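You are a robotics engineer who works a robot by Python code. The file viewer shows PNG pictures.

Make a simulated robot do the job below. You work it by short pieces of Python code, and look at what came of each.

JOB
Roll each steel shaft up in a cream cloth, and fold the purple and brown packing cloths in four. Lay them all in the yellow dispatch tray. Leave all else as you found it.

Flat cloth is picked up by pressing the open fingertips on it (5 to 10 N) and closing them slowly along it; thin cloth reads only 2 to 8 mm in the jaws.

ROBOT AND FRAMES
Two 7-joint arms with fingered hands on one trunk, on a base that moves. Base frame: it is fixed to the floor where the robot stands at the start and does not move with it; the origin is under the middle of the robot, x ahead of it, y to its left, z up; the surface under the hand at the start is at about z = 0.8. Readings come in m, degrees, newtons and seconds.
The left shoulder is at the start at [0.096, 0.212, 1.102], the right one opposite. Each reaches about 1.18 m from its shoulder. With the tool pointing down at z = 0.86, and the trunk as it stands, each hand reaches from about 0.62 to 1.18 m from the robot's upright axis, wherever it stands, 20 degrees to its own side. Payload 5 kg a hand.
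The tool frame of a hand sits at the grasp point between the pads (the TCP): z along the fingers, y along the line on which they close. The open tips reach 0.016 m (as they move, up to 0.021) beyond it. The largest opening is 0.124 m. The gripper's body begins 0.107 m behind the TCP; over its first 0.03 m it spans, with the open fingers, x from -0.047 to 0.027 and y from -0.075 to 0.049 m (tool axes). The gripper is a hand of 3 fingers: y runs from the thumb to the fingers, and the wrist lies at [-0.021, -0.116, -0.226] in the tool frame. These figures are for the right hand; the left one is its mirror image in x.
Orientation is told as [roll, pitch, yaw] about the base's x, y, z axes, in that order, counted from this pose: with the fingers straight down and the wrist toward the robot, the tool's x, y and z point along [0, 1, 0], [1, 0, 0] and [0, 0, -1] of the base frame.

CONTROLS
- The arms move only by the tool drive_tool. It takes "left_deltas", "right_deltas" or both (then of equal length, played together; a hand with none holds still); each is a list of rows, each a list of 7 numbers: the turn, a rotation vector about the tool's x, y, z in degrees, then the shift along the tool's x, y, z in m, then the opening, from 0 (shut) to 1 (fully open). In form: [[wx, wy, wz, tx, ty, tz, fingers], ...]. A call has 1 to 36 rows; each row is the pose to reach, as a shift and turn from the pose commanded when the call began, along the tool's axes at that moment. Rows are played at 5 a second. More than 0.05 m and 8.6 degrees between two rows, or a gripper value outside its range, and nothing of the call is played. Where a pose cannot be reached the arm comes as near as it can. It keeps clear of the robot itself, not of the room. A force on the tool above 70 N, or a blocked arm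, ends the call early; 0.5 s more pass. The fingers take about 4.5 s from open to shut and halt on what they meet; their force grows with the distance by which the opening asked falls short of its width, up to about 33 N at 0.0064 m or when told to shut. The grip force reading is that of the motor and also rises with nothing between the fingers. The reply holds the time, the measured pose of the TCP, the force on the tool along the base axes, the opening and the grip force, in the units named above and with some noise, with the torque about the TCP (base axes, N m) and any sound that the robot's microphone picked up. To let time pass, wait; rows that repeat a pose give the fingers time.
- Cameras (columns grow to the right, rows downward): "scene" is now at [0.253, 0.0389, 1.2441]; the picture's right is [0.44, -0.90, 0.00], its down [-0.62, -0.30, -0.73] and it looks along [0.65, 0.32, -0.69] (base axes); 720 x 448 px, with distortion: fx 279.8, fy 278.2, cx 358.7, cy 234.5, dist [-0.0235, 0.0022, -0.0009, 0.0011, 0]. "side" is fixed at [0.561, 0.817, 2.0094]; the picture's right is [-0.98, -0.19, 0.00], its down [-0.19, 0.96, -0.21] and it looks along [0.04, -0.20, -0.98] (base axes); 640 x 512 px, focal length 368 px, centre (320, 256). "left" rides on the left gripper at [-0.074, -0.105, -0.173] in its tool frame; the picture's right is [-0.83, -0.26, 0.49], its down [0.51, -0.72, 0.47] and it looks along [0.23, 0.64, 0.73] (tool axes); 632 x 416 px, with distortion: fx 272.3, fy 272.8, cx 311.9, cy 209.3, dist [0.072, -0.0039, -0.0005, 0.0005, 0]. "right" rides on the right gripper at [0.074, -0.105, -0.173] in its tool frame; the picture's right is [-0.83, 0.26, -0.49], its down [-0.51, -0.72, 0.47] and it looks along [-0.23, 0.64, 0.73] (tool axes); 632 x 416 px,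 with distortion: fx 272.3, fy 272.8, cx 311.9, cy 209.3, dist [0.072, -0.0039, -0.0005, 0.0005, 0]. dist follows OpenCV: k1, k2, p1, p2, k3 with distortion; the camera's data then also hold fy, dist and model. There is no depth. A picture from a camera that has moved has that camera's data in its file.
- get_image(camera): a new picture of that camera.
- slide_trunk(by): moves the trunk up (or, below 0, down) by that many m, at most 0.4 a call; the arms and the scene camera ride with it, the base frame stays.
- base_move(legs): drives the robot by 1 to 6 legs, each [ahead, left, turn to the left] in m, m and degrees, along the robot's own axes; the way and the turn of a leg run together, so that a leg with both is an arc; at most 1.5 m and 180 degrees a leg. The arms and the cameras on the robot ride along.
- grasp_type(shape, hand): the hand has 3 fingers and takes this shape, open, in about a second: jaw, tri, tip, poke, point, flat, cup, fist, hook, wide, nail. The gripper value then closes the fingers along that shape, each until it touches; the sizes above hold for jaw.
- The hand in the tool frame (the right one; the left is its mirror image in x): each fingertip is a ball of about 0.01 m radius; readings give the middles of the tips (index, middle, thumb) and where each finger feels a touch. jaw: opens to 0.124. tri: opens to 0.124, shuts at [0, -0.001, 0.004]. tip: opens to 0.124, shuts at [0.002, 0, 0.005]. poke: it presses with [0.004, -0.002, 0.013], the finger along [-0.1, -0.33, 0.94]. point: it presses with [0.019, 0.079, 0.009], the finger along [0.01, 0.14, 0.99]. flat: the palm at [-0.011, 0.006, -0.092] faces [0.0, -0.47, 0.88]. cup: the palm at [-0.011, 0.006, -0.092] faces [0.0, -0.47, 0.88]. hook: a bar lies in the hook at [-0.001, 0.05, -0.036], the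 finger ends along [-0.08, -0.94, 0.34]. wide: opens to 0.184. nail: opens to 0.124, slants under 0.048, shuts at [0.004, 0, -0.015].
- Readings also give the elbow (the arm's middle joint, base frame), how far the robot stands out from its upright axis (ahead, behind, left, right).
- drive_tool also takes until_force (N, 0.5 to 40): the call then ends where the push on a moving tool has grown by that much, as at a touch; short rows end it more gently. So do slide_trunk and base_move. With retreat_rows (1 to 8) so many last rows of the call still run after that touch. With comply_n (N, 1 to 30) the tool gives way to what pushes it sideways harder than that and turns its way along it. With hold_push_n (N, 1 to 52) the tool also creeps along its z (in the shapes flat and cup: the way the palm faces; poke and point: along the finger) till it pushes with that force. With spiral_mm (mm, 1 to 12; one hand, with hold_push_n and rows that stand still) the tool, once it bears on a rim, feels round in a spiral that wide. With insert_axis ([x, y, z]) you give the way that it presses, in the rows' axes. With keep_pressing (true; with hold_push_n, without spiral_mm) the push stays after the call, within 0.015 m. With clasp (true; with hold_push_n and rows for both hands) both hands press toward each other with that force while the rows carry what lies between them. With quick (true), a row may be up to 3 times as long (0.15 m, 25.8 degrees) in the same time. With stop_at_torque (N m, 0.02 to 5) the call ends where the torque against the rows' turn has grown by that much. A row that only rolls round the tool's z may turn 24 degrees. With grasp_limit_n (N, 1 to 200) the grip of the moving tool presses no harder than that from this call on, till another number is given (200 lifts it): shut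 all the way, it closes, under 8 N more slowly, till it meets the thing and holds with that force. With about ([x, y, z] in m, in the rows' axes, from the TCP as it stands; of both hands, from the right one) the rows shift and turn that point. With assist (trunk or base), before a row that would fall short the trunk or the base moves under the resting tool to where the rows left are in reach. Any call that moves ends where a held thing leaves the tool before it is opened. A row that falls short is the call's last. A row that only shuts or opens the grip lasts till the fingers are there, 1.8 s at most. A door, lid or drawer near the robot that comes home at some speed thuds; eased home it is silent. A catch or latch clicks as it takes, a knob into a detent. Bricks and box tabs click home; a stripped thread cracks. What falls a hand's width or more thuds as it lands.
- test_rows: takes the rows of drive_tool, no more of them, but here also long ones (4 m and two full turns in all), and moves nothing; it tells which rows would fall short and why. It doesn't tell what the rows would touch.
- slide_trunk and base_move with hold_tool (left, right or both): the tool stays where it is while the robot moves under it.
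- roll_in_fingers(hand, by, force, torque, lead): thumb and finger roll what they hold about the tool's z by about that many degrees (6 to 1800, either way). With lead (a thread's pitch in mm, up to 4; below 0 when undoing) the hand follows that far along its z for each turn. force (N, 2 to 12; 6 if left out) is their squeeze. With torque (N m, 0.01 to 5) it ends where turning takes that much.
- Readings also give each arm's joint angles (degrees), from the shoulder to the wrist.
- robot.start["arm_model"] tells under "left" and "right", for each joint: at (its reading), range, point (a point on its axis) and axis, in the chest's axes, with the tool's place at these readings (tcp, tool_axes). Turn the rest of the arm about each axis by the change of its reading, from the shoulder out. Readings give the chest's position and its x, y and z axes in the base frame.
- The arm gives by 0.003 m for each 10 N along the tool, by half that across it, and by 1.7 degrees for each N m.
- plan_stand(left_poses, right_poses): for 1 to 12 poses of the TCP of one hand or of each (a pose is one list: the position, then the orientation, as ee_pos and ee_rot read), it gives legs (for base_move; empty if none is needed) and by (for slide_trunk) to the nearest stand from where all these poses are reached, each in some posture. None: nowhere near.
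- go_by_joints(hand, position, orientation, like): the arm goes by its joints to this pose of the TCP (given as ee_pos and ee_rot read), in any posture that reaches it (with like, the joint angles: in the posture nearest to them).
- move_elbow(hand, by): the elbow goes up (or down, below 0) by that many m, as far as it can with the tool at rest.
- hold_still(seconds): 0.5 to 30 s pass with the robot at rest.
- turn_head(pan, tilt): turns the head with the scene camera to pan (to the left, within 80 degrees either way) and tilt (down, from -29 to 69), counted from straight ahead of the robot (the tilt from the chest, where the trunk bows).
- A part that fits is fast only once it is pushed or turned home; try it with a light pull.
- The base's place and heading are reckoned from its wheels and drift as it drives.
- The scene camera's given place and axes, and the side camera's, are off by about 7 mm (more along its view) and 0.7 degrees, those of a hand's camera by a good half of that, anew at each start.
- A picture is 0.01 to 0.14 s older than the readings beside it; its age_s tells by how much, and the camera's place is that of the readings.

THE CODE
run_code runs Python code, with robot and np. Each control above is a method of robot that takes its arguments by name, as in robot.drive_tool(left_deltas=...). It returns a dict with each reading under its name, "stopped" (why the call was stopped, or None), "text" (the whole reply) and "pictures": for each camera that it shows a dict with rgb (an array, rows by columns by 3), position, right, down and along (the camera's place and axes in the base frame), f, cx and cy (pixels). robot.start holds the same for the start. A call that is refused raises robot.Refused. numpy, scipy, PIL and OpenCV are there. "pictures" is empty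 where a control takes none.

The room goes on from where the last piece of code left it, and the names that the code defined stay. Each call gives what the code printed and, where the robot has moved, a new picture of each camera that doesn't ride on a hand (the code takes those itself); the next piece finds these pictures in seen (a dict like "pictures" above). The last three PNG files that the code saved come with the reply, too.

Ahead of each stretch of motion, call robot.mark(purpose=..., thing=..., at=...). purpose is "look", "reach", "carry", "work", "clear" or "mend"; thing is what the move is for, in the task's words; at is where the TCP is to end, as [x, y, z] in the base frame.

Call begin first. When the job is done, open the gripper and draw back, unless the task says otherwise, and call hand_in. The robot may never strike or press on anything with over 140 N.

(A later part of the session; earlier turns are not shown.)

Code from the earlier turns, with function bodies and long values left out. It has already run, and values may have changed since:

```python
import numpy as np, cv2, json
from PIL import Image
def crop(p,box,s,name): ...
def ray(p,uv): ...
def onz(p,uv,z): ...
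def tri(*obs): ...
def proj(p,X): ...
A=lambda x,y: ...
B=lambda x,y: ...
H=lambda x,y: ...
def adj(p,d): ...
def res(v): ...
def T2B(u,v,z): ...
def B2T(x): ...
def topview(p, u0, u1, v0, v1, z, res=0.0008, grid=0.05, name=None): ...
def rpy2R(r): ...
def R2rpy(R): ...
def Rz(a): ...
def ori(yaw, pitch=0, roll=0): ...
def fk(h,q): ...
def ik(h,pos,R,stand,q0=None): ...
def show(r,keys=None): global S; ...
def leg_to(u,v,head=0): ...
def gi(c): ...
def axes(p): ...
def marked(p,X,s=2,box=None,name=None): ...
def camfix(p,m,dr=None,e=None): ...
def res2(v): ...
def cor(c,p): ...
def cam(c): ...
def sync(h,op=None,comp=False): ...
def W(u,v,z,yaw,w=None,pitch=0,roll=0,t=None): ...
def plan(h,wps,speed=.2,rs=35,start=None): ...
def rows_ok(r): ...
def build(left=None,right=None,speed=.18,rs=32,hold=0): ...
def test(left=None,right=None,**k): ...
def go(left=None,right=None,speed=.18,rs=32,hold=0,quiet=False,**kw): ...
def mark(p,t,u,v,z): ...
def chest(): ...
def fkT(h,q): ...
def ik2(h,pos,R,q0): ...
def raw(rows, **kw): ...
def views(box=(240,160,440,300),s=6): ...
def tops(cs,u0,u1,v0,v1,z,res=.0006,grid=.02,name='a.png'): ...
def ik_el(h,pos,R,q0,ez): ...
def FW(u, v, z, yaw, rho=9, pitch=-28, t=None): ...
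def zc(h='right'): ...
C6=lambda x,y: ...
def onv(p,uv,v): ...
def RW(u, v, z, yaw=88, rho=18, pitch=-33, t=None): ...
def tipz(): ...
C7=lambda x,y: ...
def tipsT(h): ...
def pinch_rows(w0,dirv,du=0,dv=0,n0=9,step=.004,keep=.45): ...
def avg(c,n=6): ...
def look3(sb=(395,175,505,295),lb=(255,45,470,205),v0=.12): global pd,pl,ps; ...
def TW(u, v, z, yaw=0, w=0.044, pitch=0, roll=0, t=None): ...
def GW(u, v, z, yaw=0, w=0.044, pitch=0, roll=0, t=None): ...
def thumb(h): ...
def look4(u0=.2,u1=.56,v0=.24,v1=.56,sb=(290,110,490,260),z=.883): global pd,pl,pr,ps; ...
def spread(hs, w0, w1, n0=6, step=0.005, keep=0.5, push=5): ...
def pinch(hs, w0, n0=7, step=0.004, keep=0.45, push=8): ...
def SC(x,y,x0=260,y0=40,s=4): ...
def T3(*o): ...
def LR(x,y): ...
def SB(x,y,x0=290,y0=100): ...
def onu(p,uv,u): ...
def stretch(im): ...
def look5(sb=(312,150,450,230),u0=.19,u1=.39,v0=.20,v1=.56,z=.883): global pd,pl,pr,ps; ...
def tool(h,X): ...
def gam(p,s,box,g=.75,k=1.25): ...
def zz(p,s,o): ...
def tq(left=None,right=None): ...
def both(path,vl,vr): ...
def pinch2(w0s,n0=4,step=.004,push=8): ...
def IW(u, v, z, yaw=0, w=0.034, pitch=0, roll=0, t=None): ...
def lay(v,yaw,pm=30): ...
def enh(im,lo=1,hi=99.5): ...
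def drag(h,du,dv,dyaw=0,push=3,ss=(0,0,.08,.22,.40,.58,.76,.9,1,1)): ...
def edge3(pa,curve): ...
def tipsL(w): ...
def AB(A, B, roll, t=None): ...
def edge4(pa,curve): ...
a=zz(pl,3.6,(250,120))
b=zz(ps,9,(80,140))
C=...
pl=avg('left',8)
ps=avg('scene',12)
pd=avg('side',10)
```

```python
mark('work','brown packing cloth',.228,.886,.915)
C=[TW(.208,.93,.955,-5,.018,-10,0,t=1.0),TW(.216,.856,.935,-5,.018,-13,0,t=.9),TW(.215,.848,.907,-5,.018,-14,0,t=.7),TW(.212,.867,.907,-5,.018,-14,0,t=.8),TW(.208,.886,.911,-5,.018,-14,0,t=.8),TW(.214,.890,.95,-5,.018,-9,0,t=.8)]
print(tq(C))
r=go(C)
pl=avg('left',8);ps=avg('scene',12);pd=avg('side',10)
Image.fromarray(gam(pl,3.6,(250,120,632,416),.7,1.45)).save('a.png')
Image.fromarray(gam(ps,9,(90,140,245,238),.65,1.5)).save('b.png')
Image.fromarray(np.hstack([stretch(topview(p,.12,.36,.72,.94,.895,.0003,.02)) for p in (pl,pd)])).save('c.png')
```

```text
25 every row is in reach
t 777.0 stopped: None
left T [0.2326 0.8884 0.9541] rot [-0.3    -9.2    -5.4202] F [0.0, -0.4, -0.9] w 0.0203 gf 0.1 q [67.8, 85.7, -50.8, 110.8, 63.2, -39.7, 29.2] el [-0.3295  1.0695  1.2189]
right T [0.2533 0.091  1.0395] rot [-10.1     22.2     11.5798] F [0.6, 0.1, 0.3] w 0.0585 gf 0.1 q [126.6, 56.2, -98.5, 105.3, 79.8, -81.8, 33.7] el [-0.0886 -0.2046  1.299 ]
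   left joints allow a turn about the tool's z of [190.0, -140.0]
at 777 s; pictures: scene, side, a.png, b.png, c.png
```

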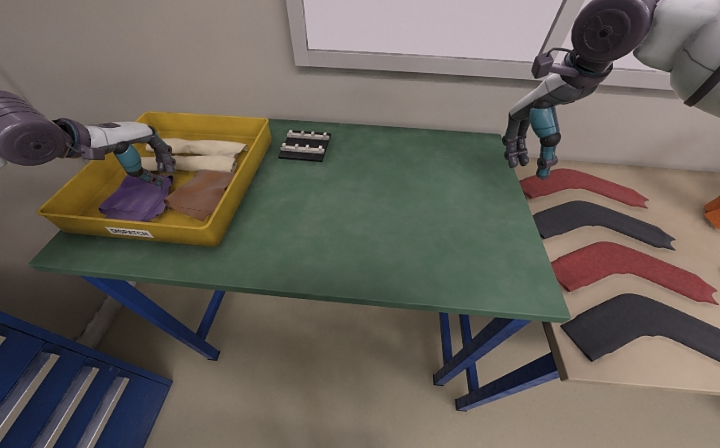

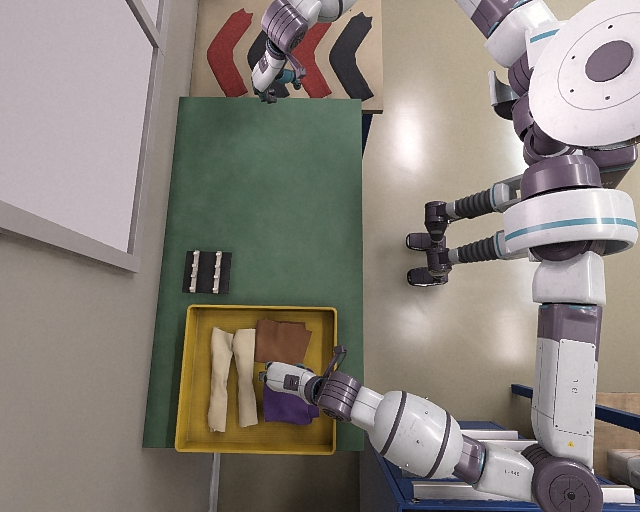

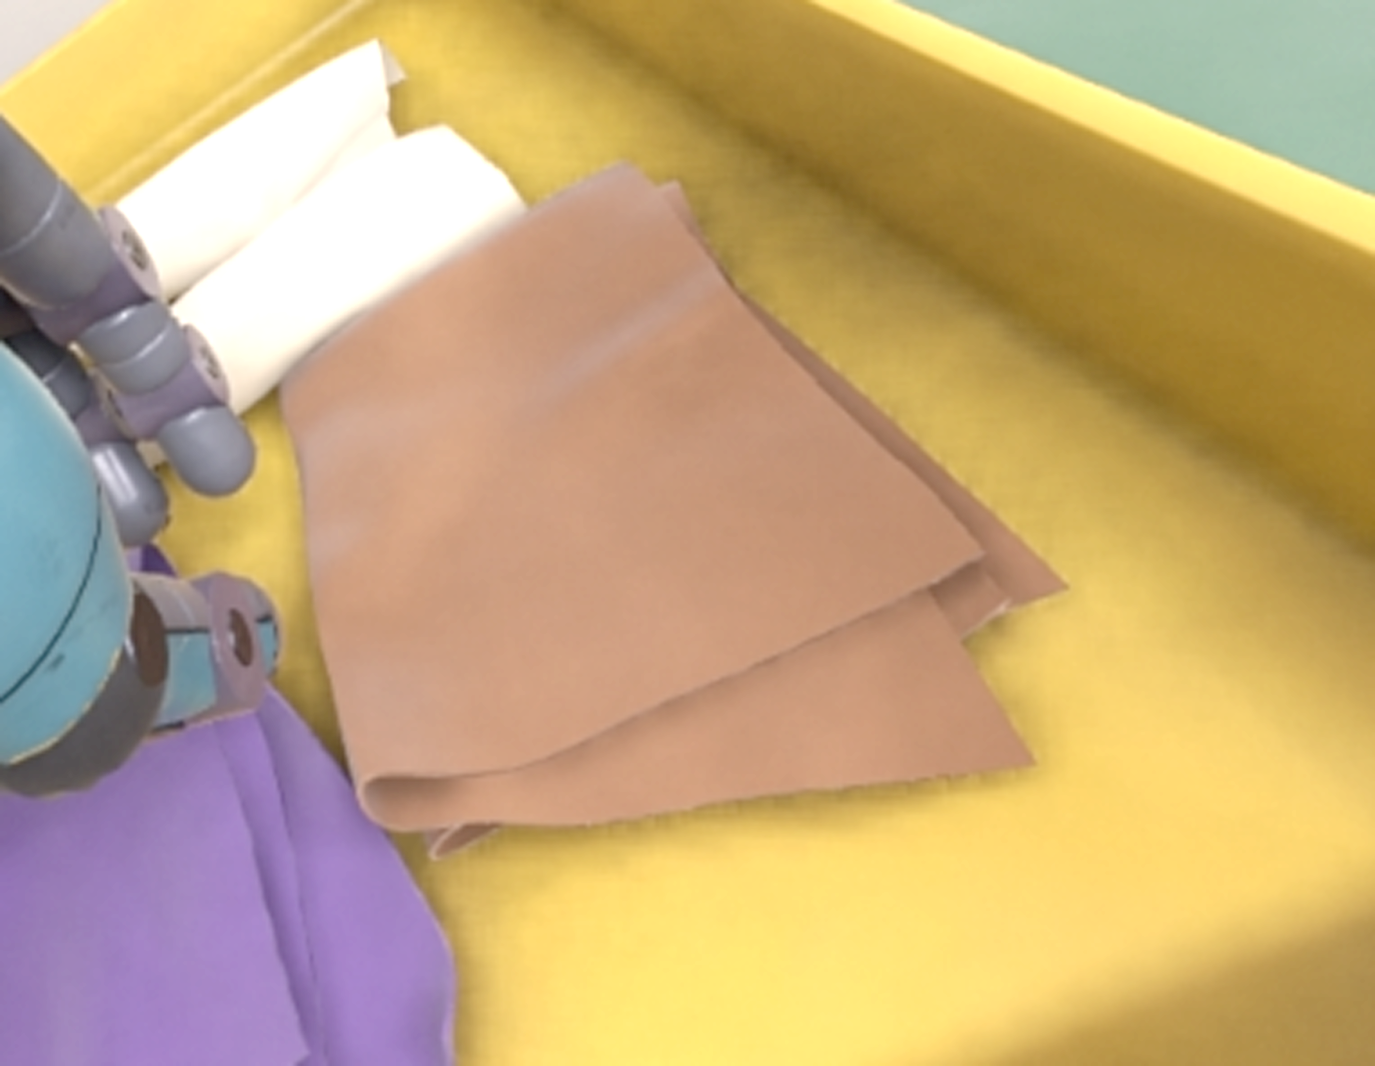

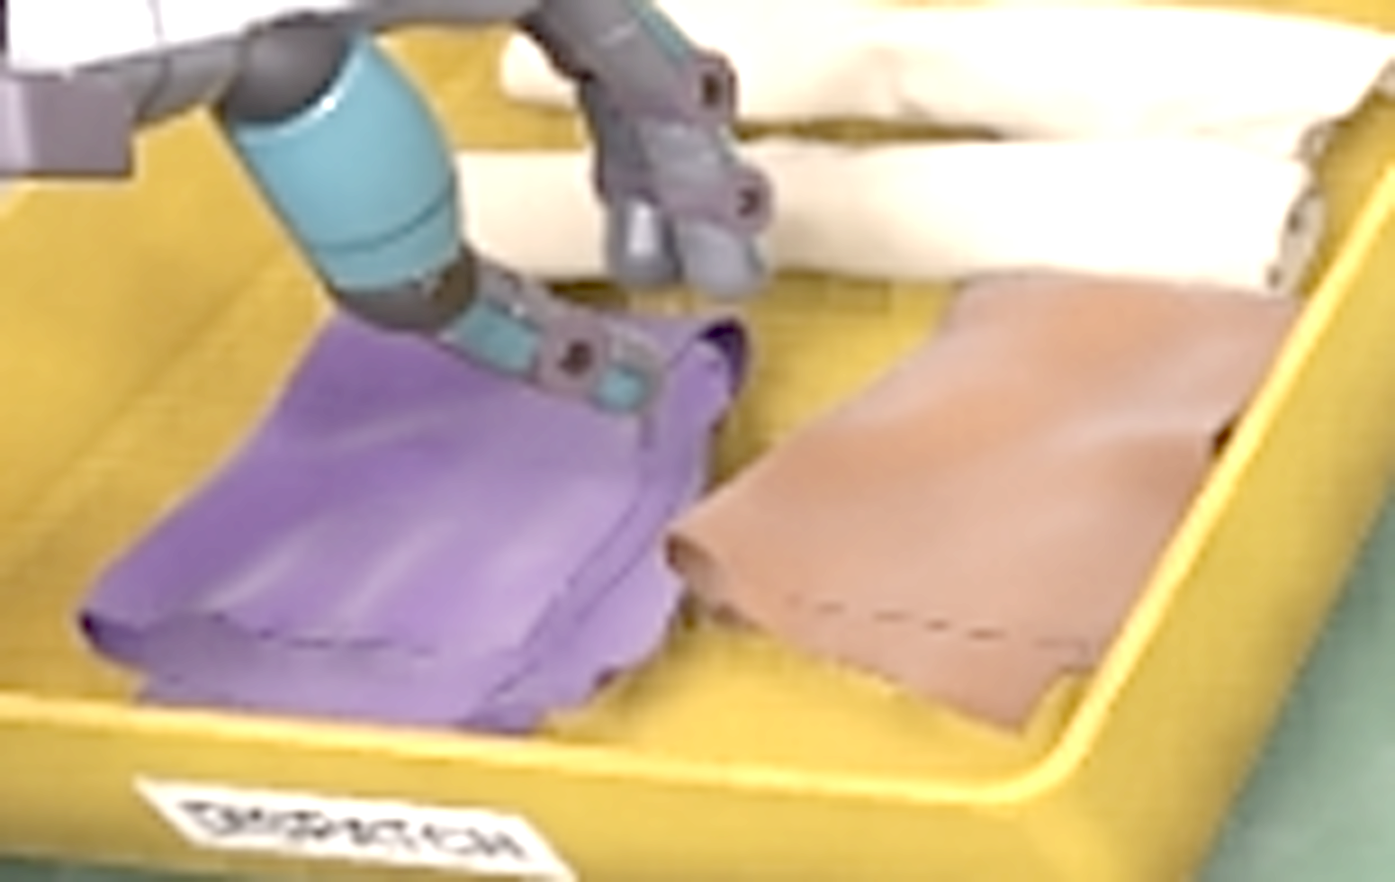

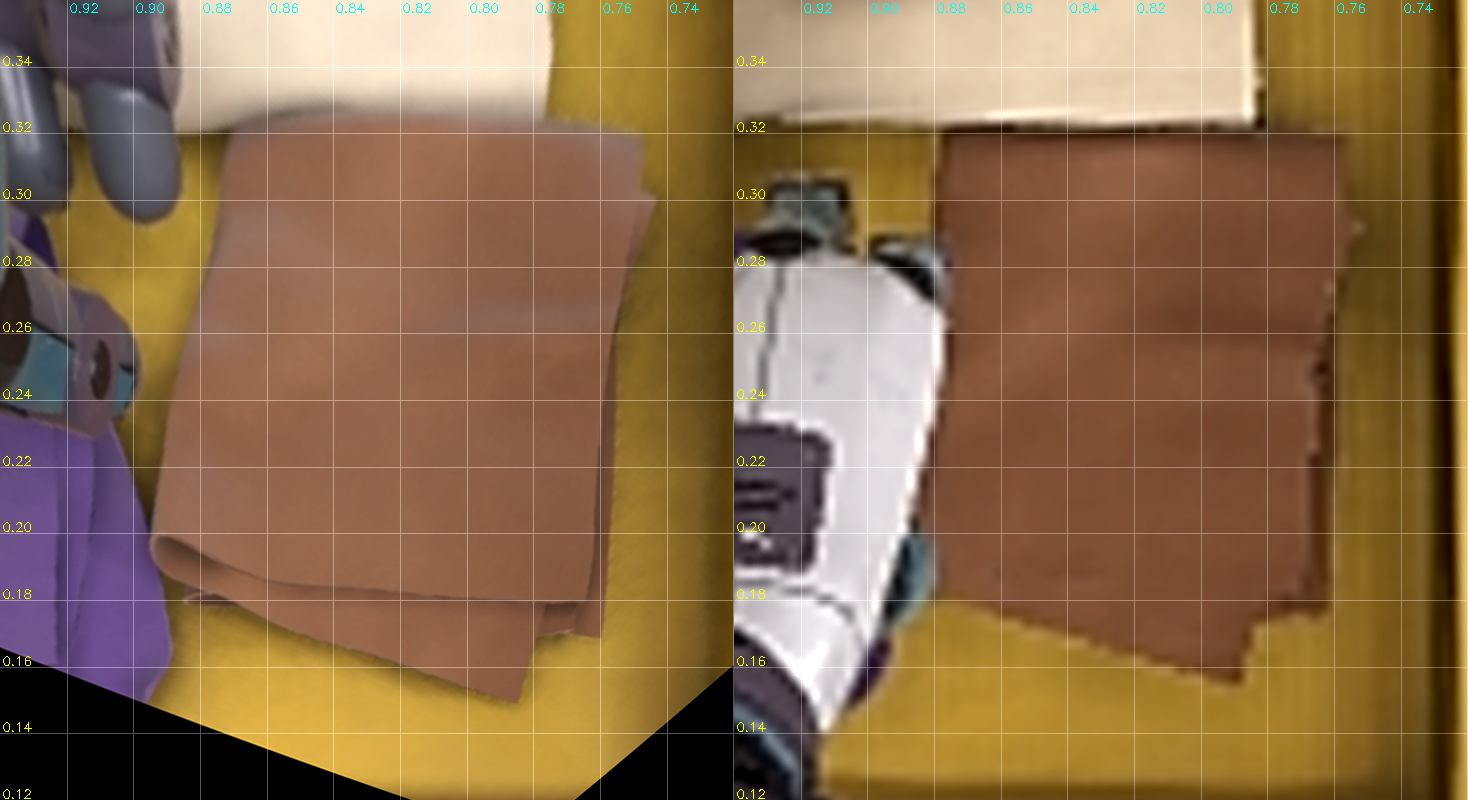

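```python
mark('clear','yellow dispatch tray',.09,.64,1.10)
L=[W(.205,.85,1.025,-10,.05,-6,0,t=1.0),W(.14,.73,1.08,-18,.09,-4,0,t=1.3),W(.09,.64,1.10,-22,.124,-5,0,t=1.3)]
R_=[W(.17,.09,1.075,14,.095,10,-5,t=1.8),W(.09,.09,1.10,18,.124,-3,0,t=1.8)]
print(tq(L,R_))
r=go(L,R_)
ps=avg('scene',12);pd=avg('side',12)
p0s=robot.start['pictures']['side']
Image.fromarray(np.vstack([topview(p,-.05,.66,-.62,1.16,.885,.0012,.1) for p in(p0s,pd)])).save('a.png')
Image.fromarray(gam(ps,6,(30,100,340,255),.8,1.15)).save('b.png')
Image.fromarray(topview(pd,.07,.54,.70,1.13,.892,.00042,.02)).save('c.png')
```

```text
18 every row is in reach
t 781.1 stopped: None
left T [0.0884 0.6406 1.0998] rot [  0.      -5.     -22.0202] F [0.2, -0.4, -0.6] w 0.1039 gf 0.0 q [82.1, 79.3, -43.1, 140.3, 71.2, -69.4, 38.7] el [-0.2803  1.0606  1.2099]
right T [0.0897 0.0899 1.0997] rot [-0.2    -2.8    17.9798] F [0.6, -0.2, -0.1] w 0.1183 gf 0.0 q [128.4, 85.7, -91.6, 139.1, 73.7, -64.6, 40.5] el [-0.3093 -0.3034  1.2659]
   left joints allow a turn about the tool's z of [220.0, -20.0]
   right joints allow a turn about the tool's z of [120.0, -220.0]
at 781 s; pictures: scene, side, a.png, b.png, c.png
```

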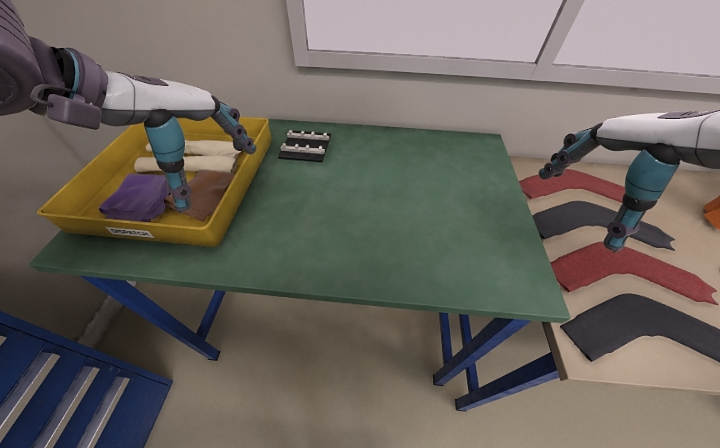

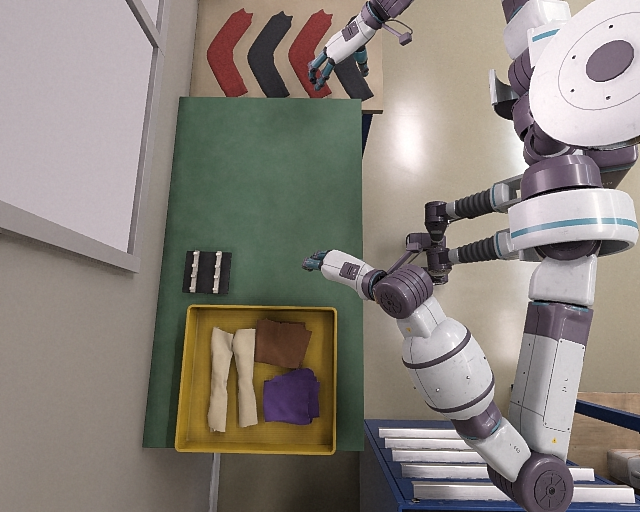

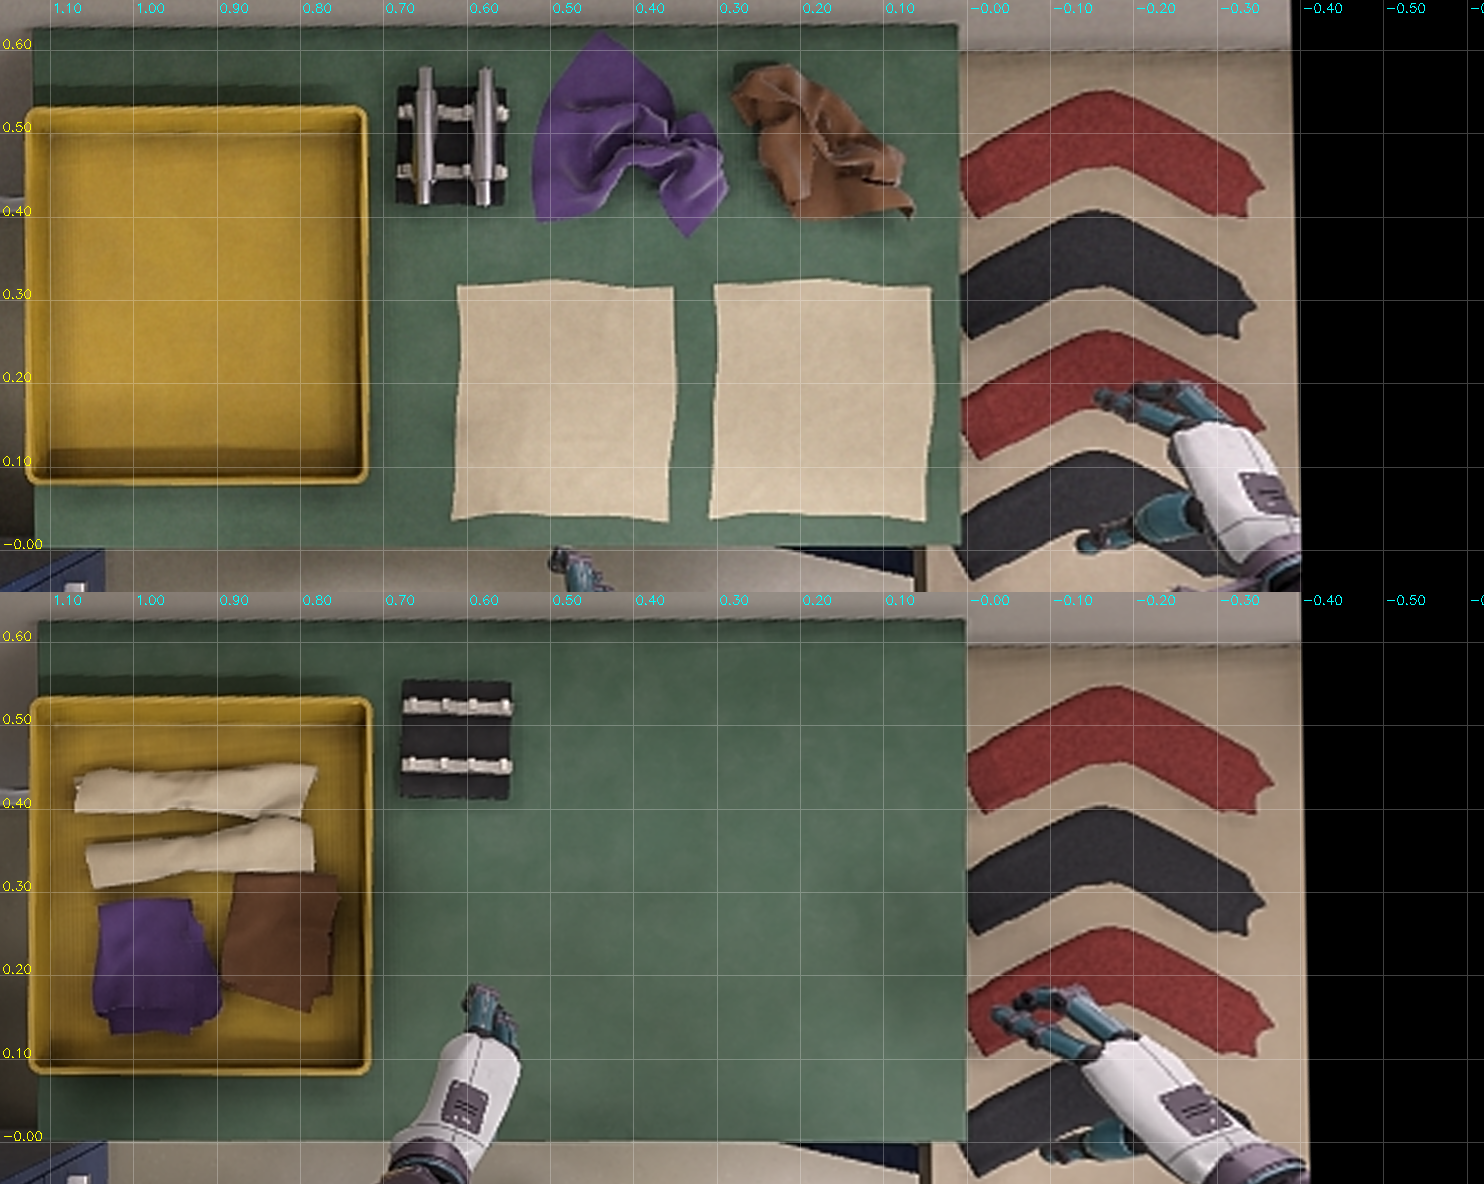

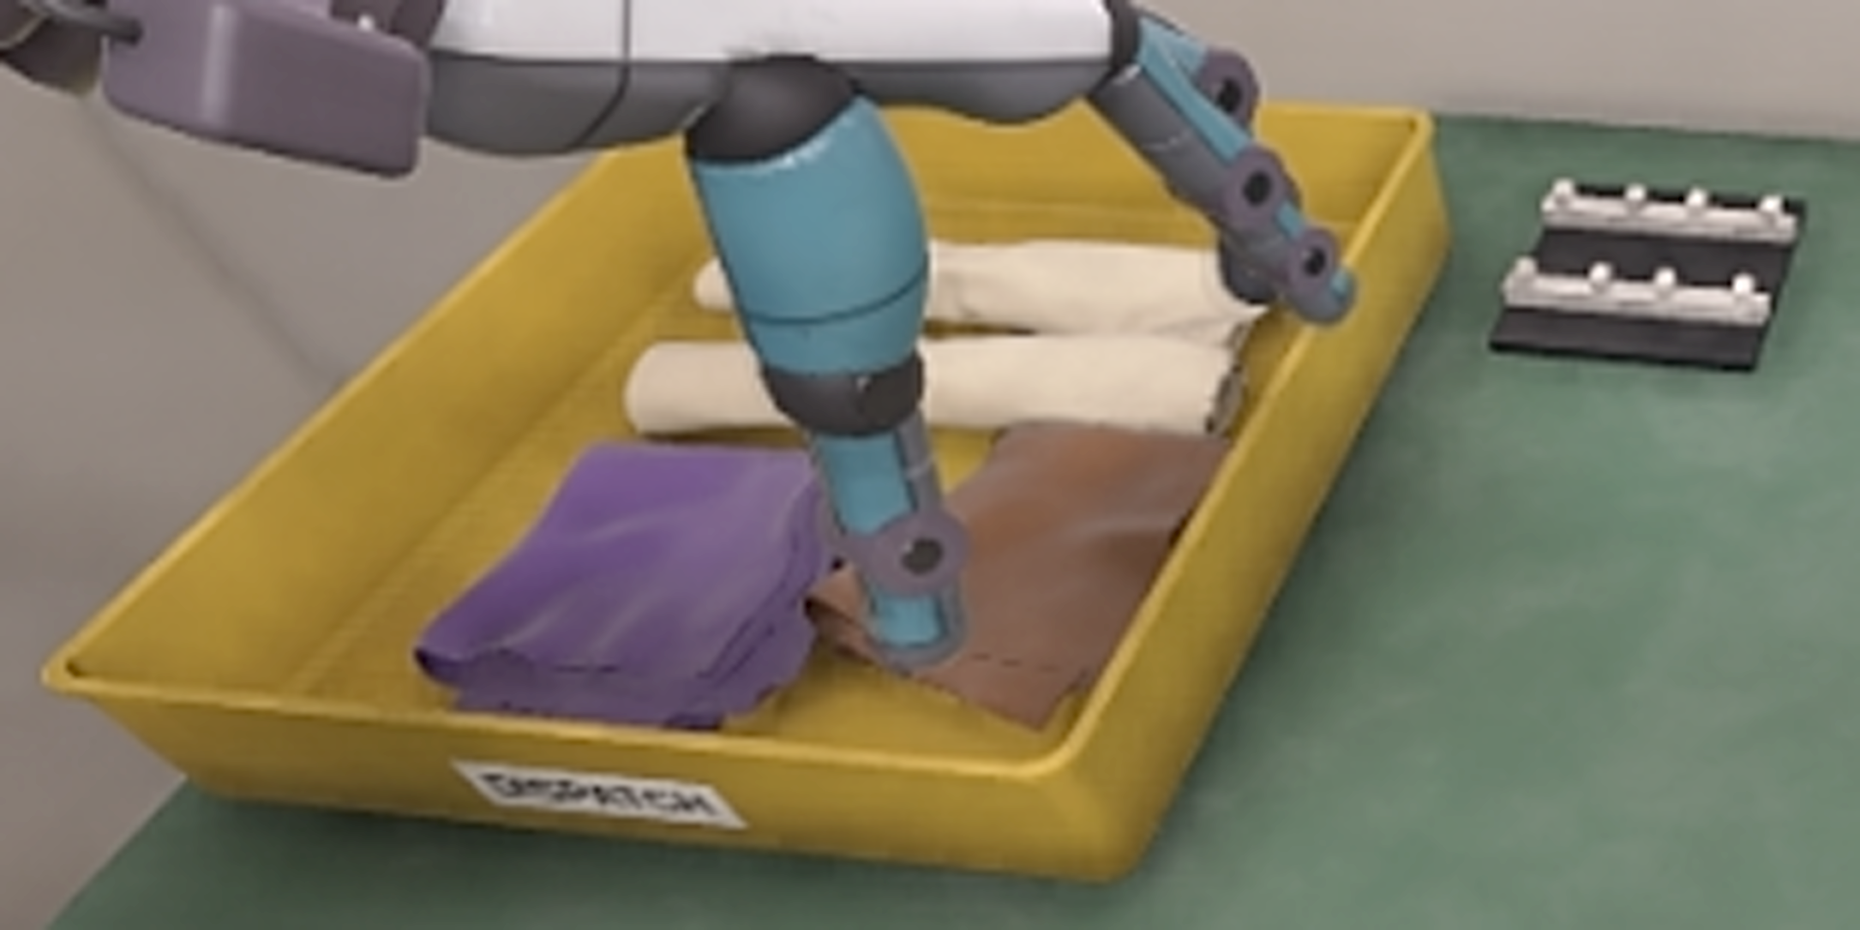

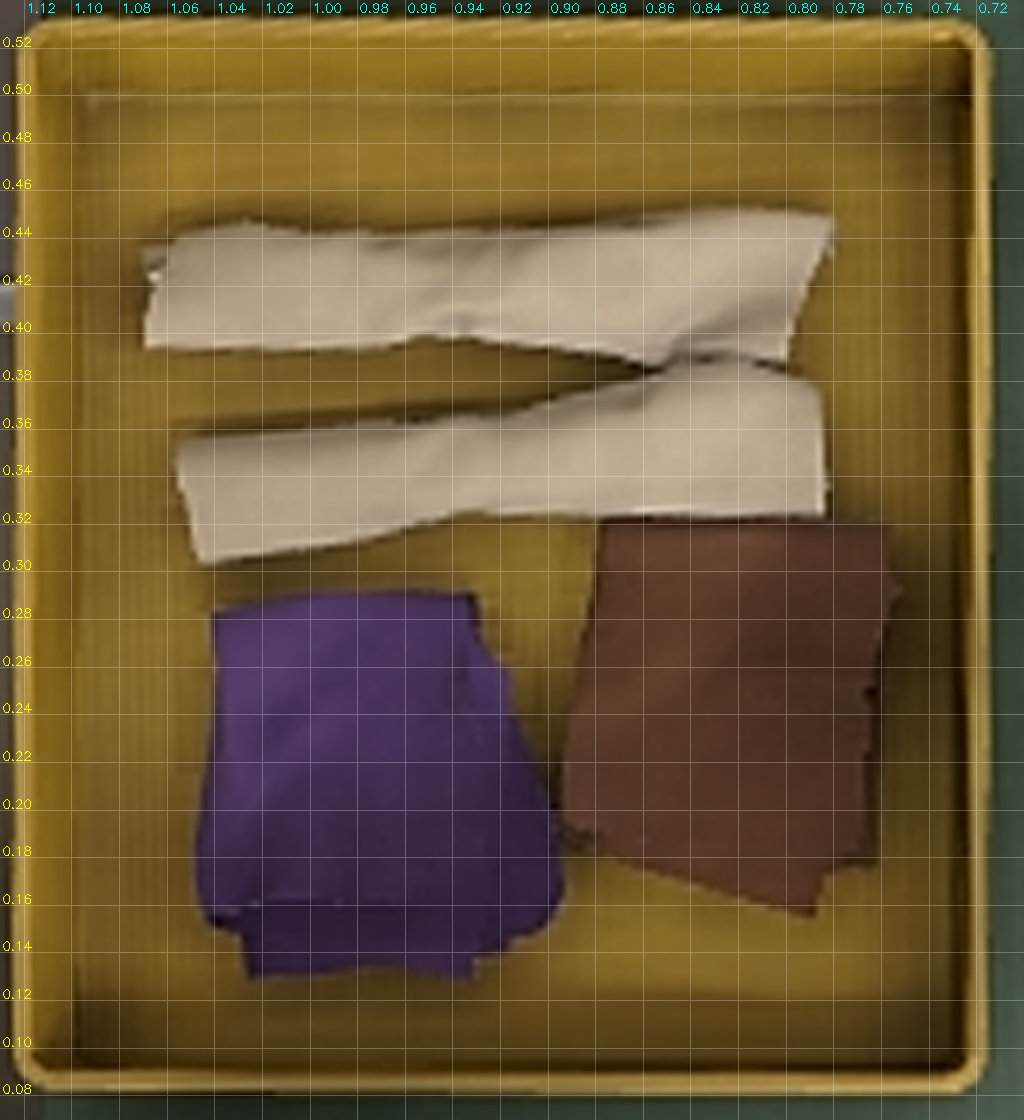

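Request:
hand_in()

```text
Handed in.
```

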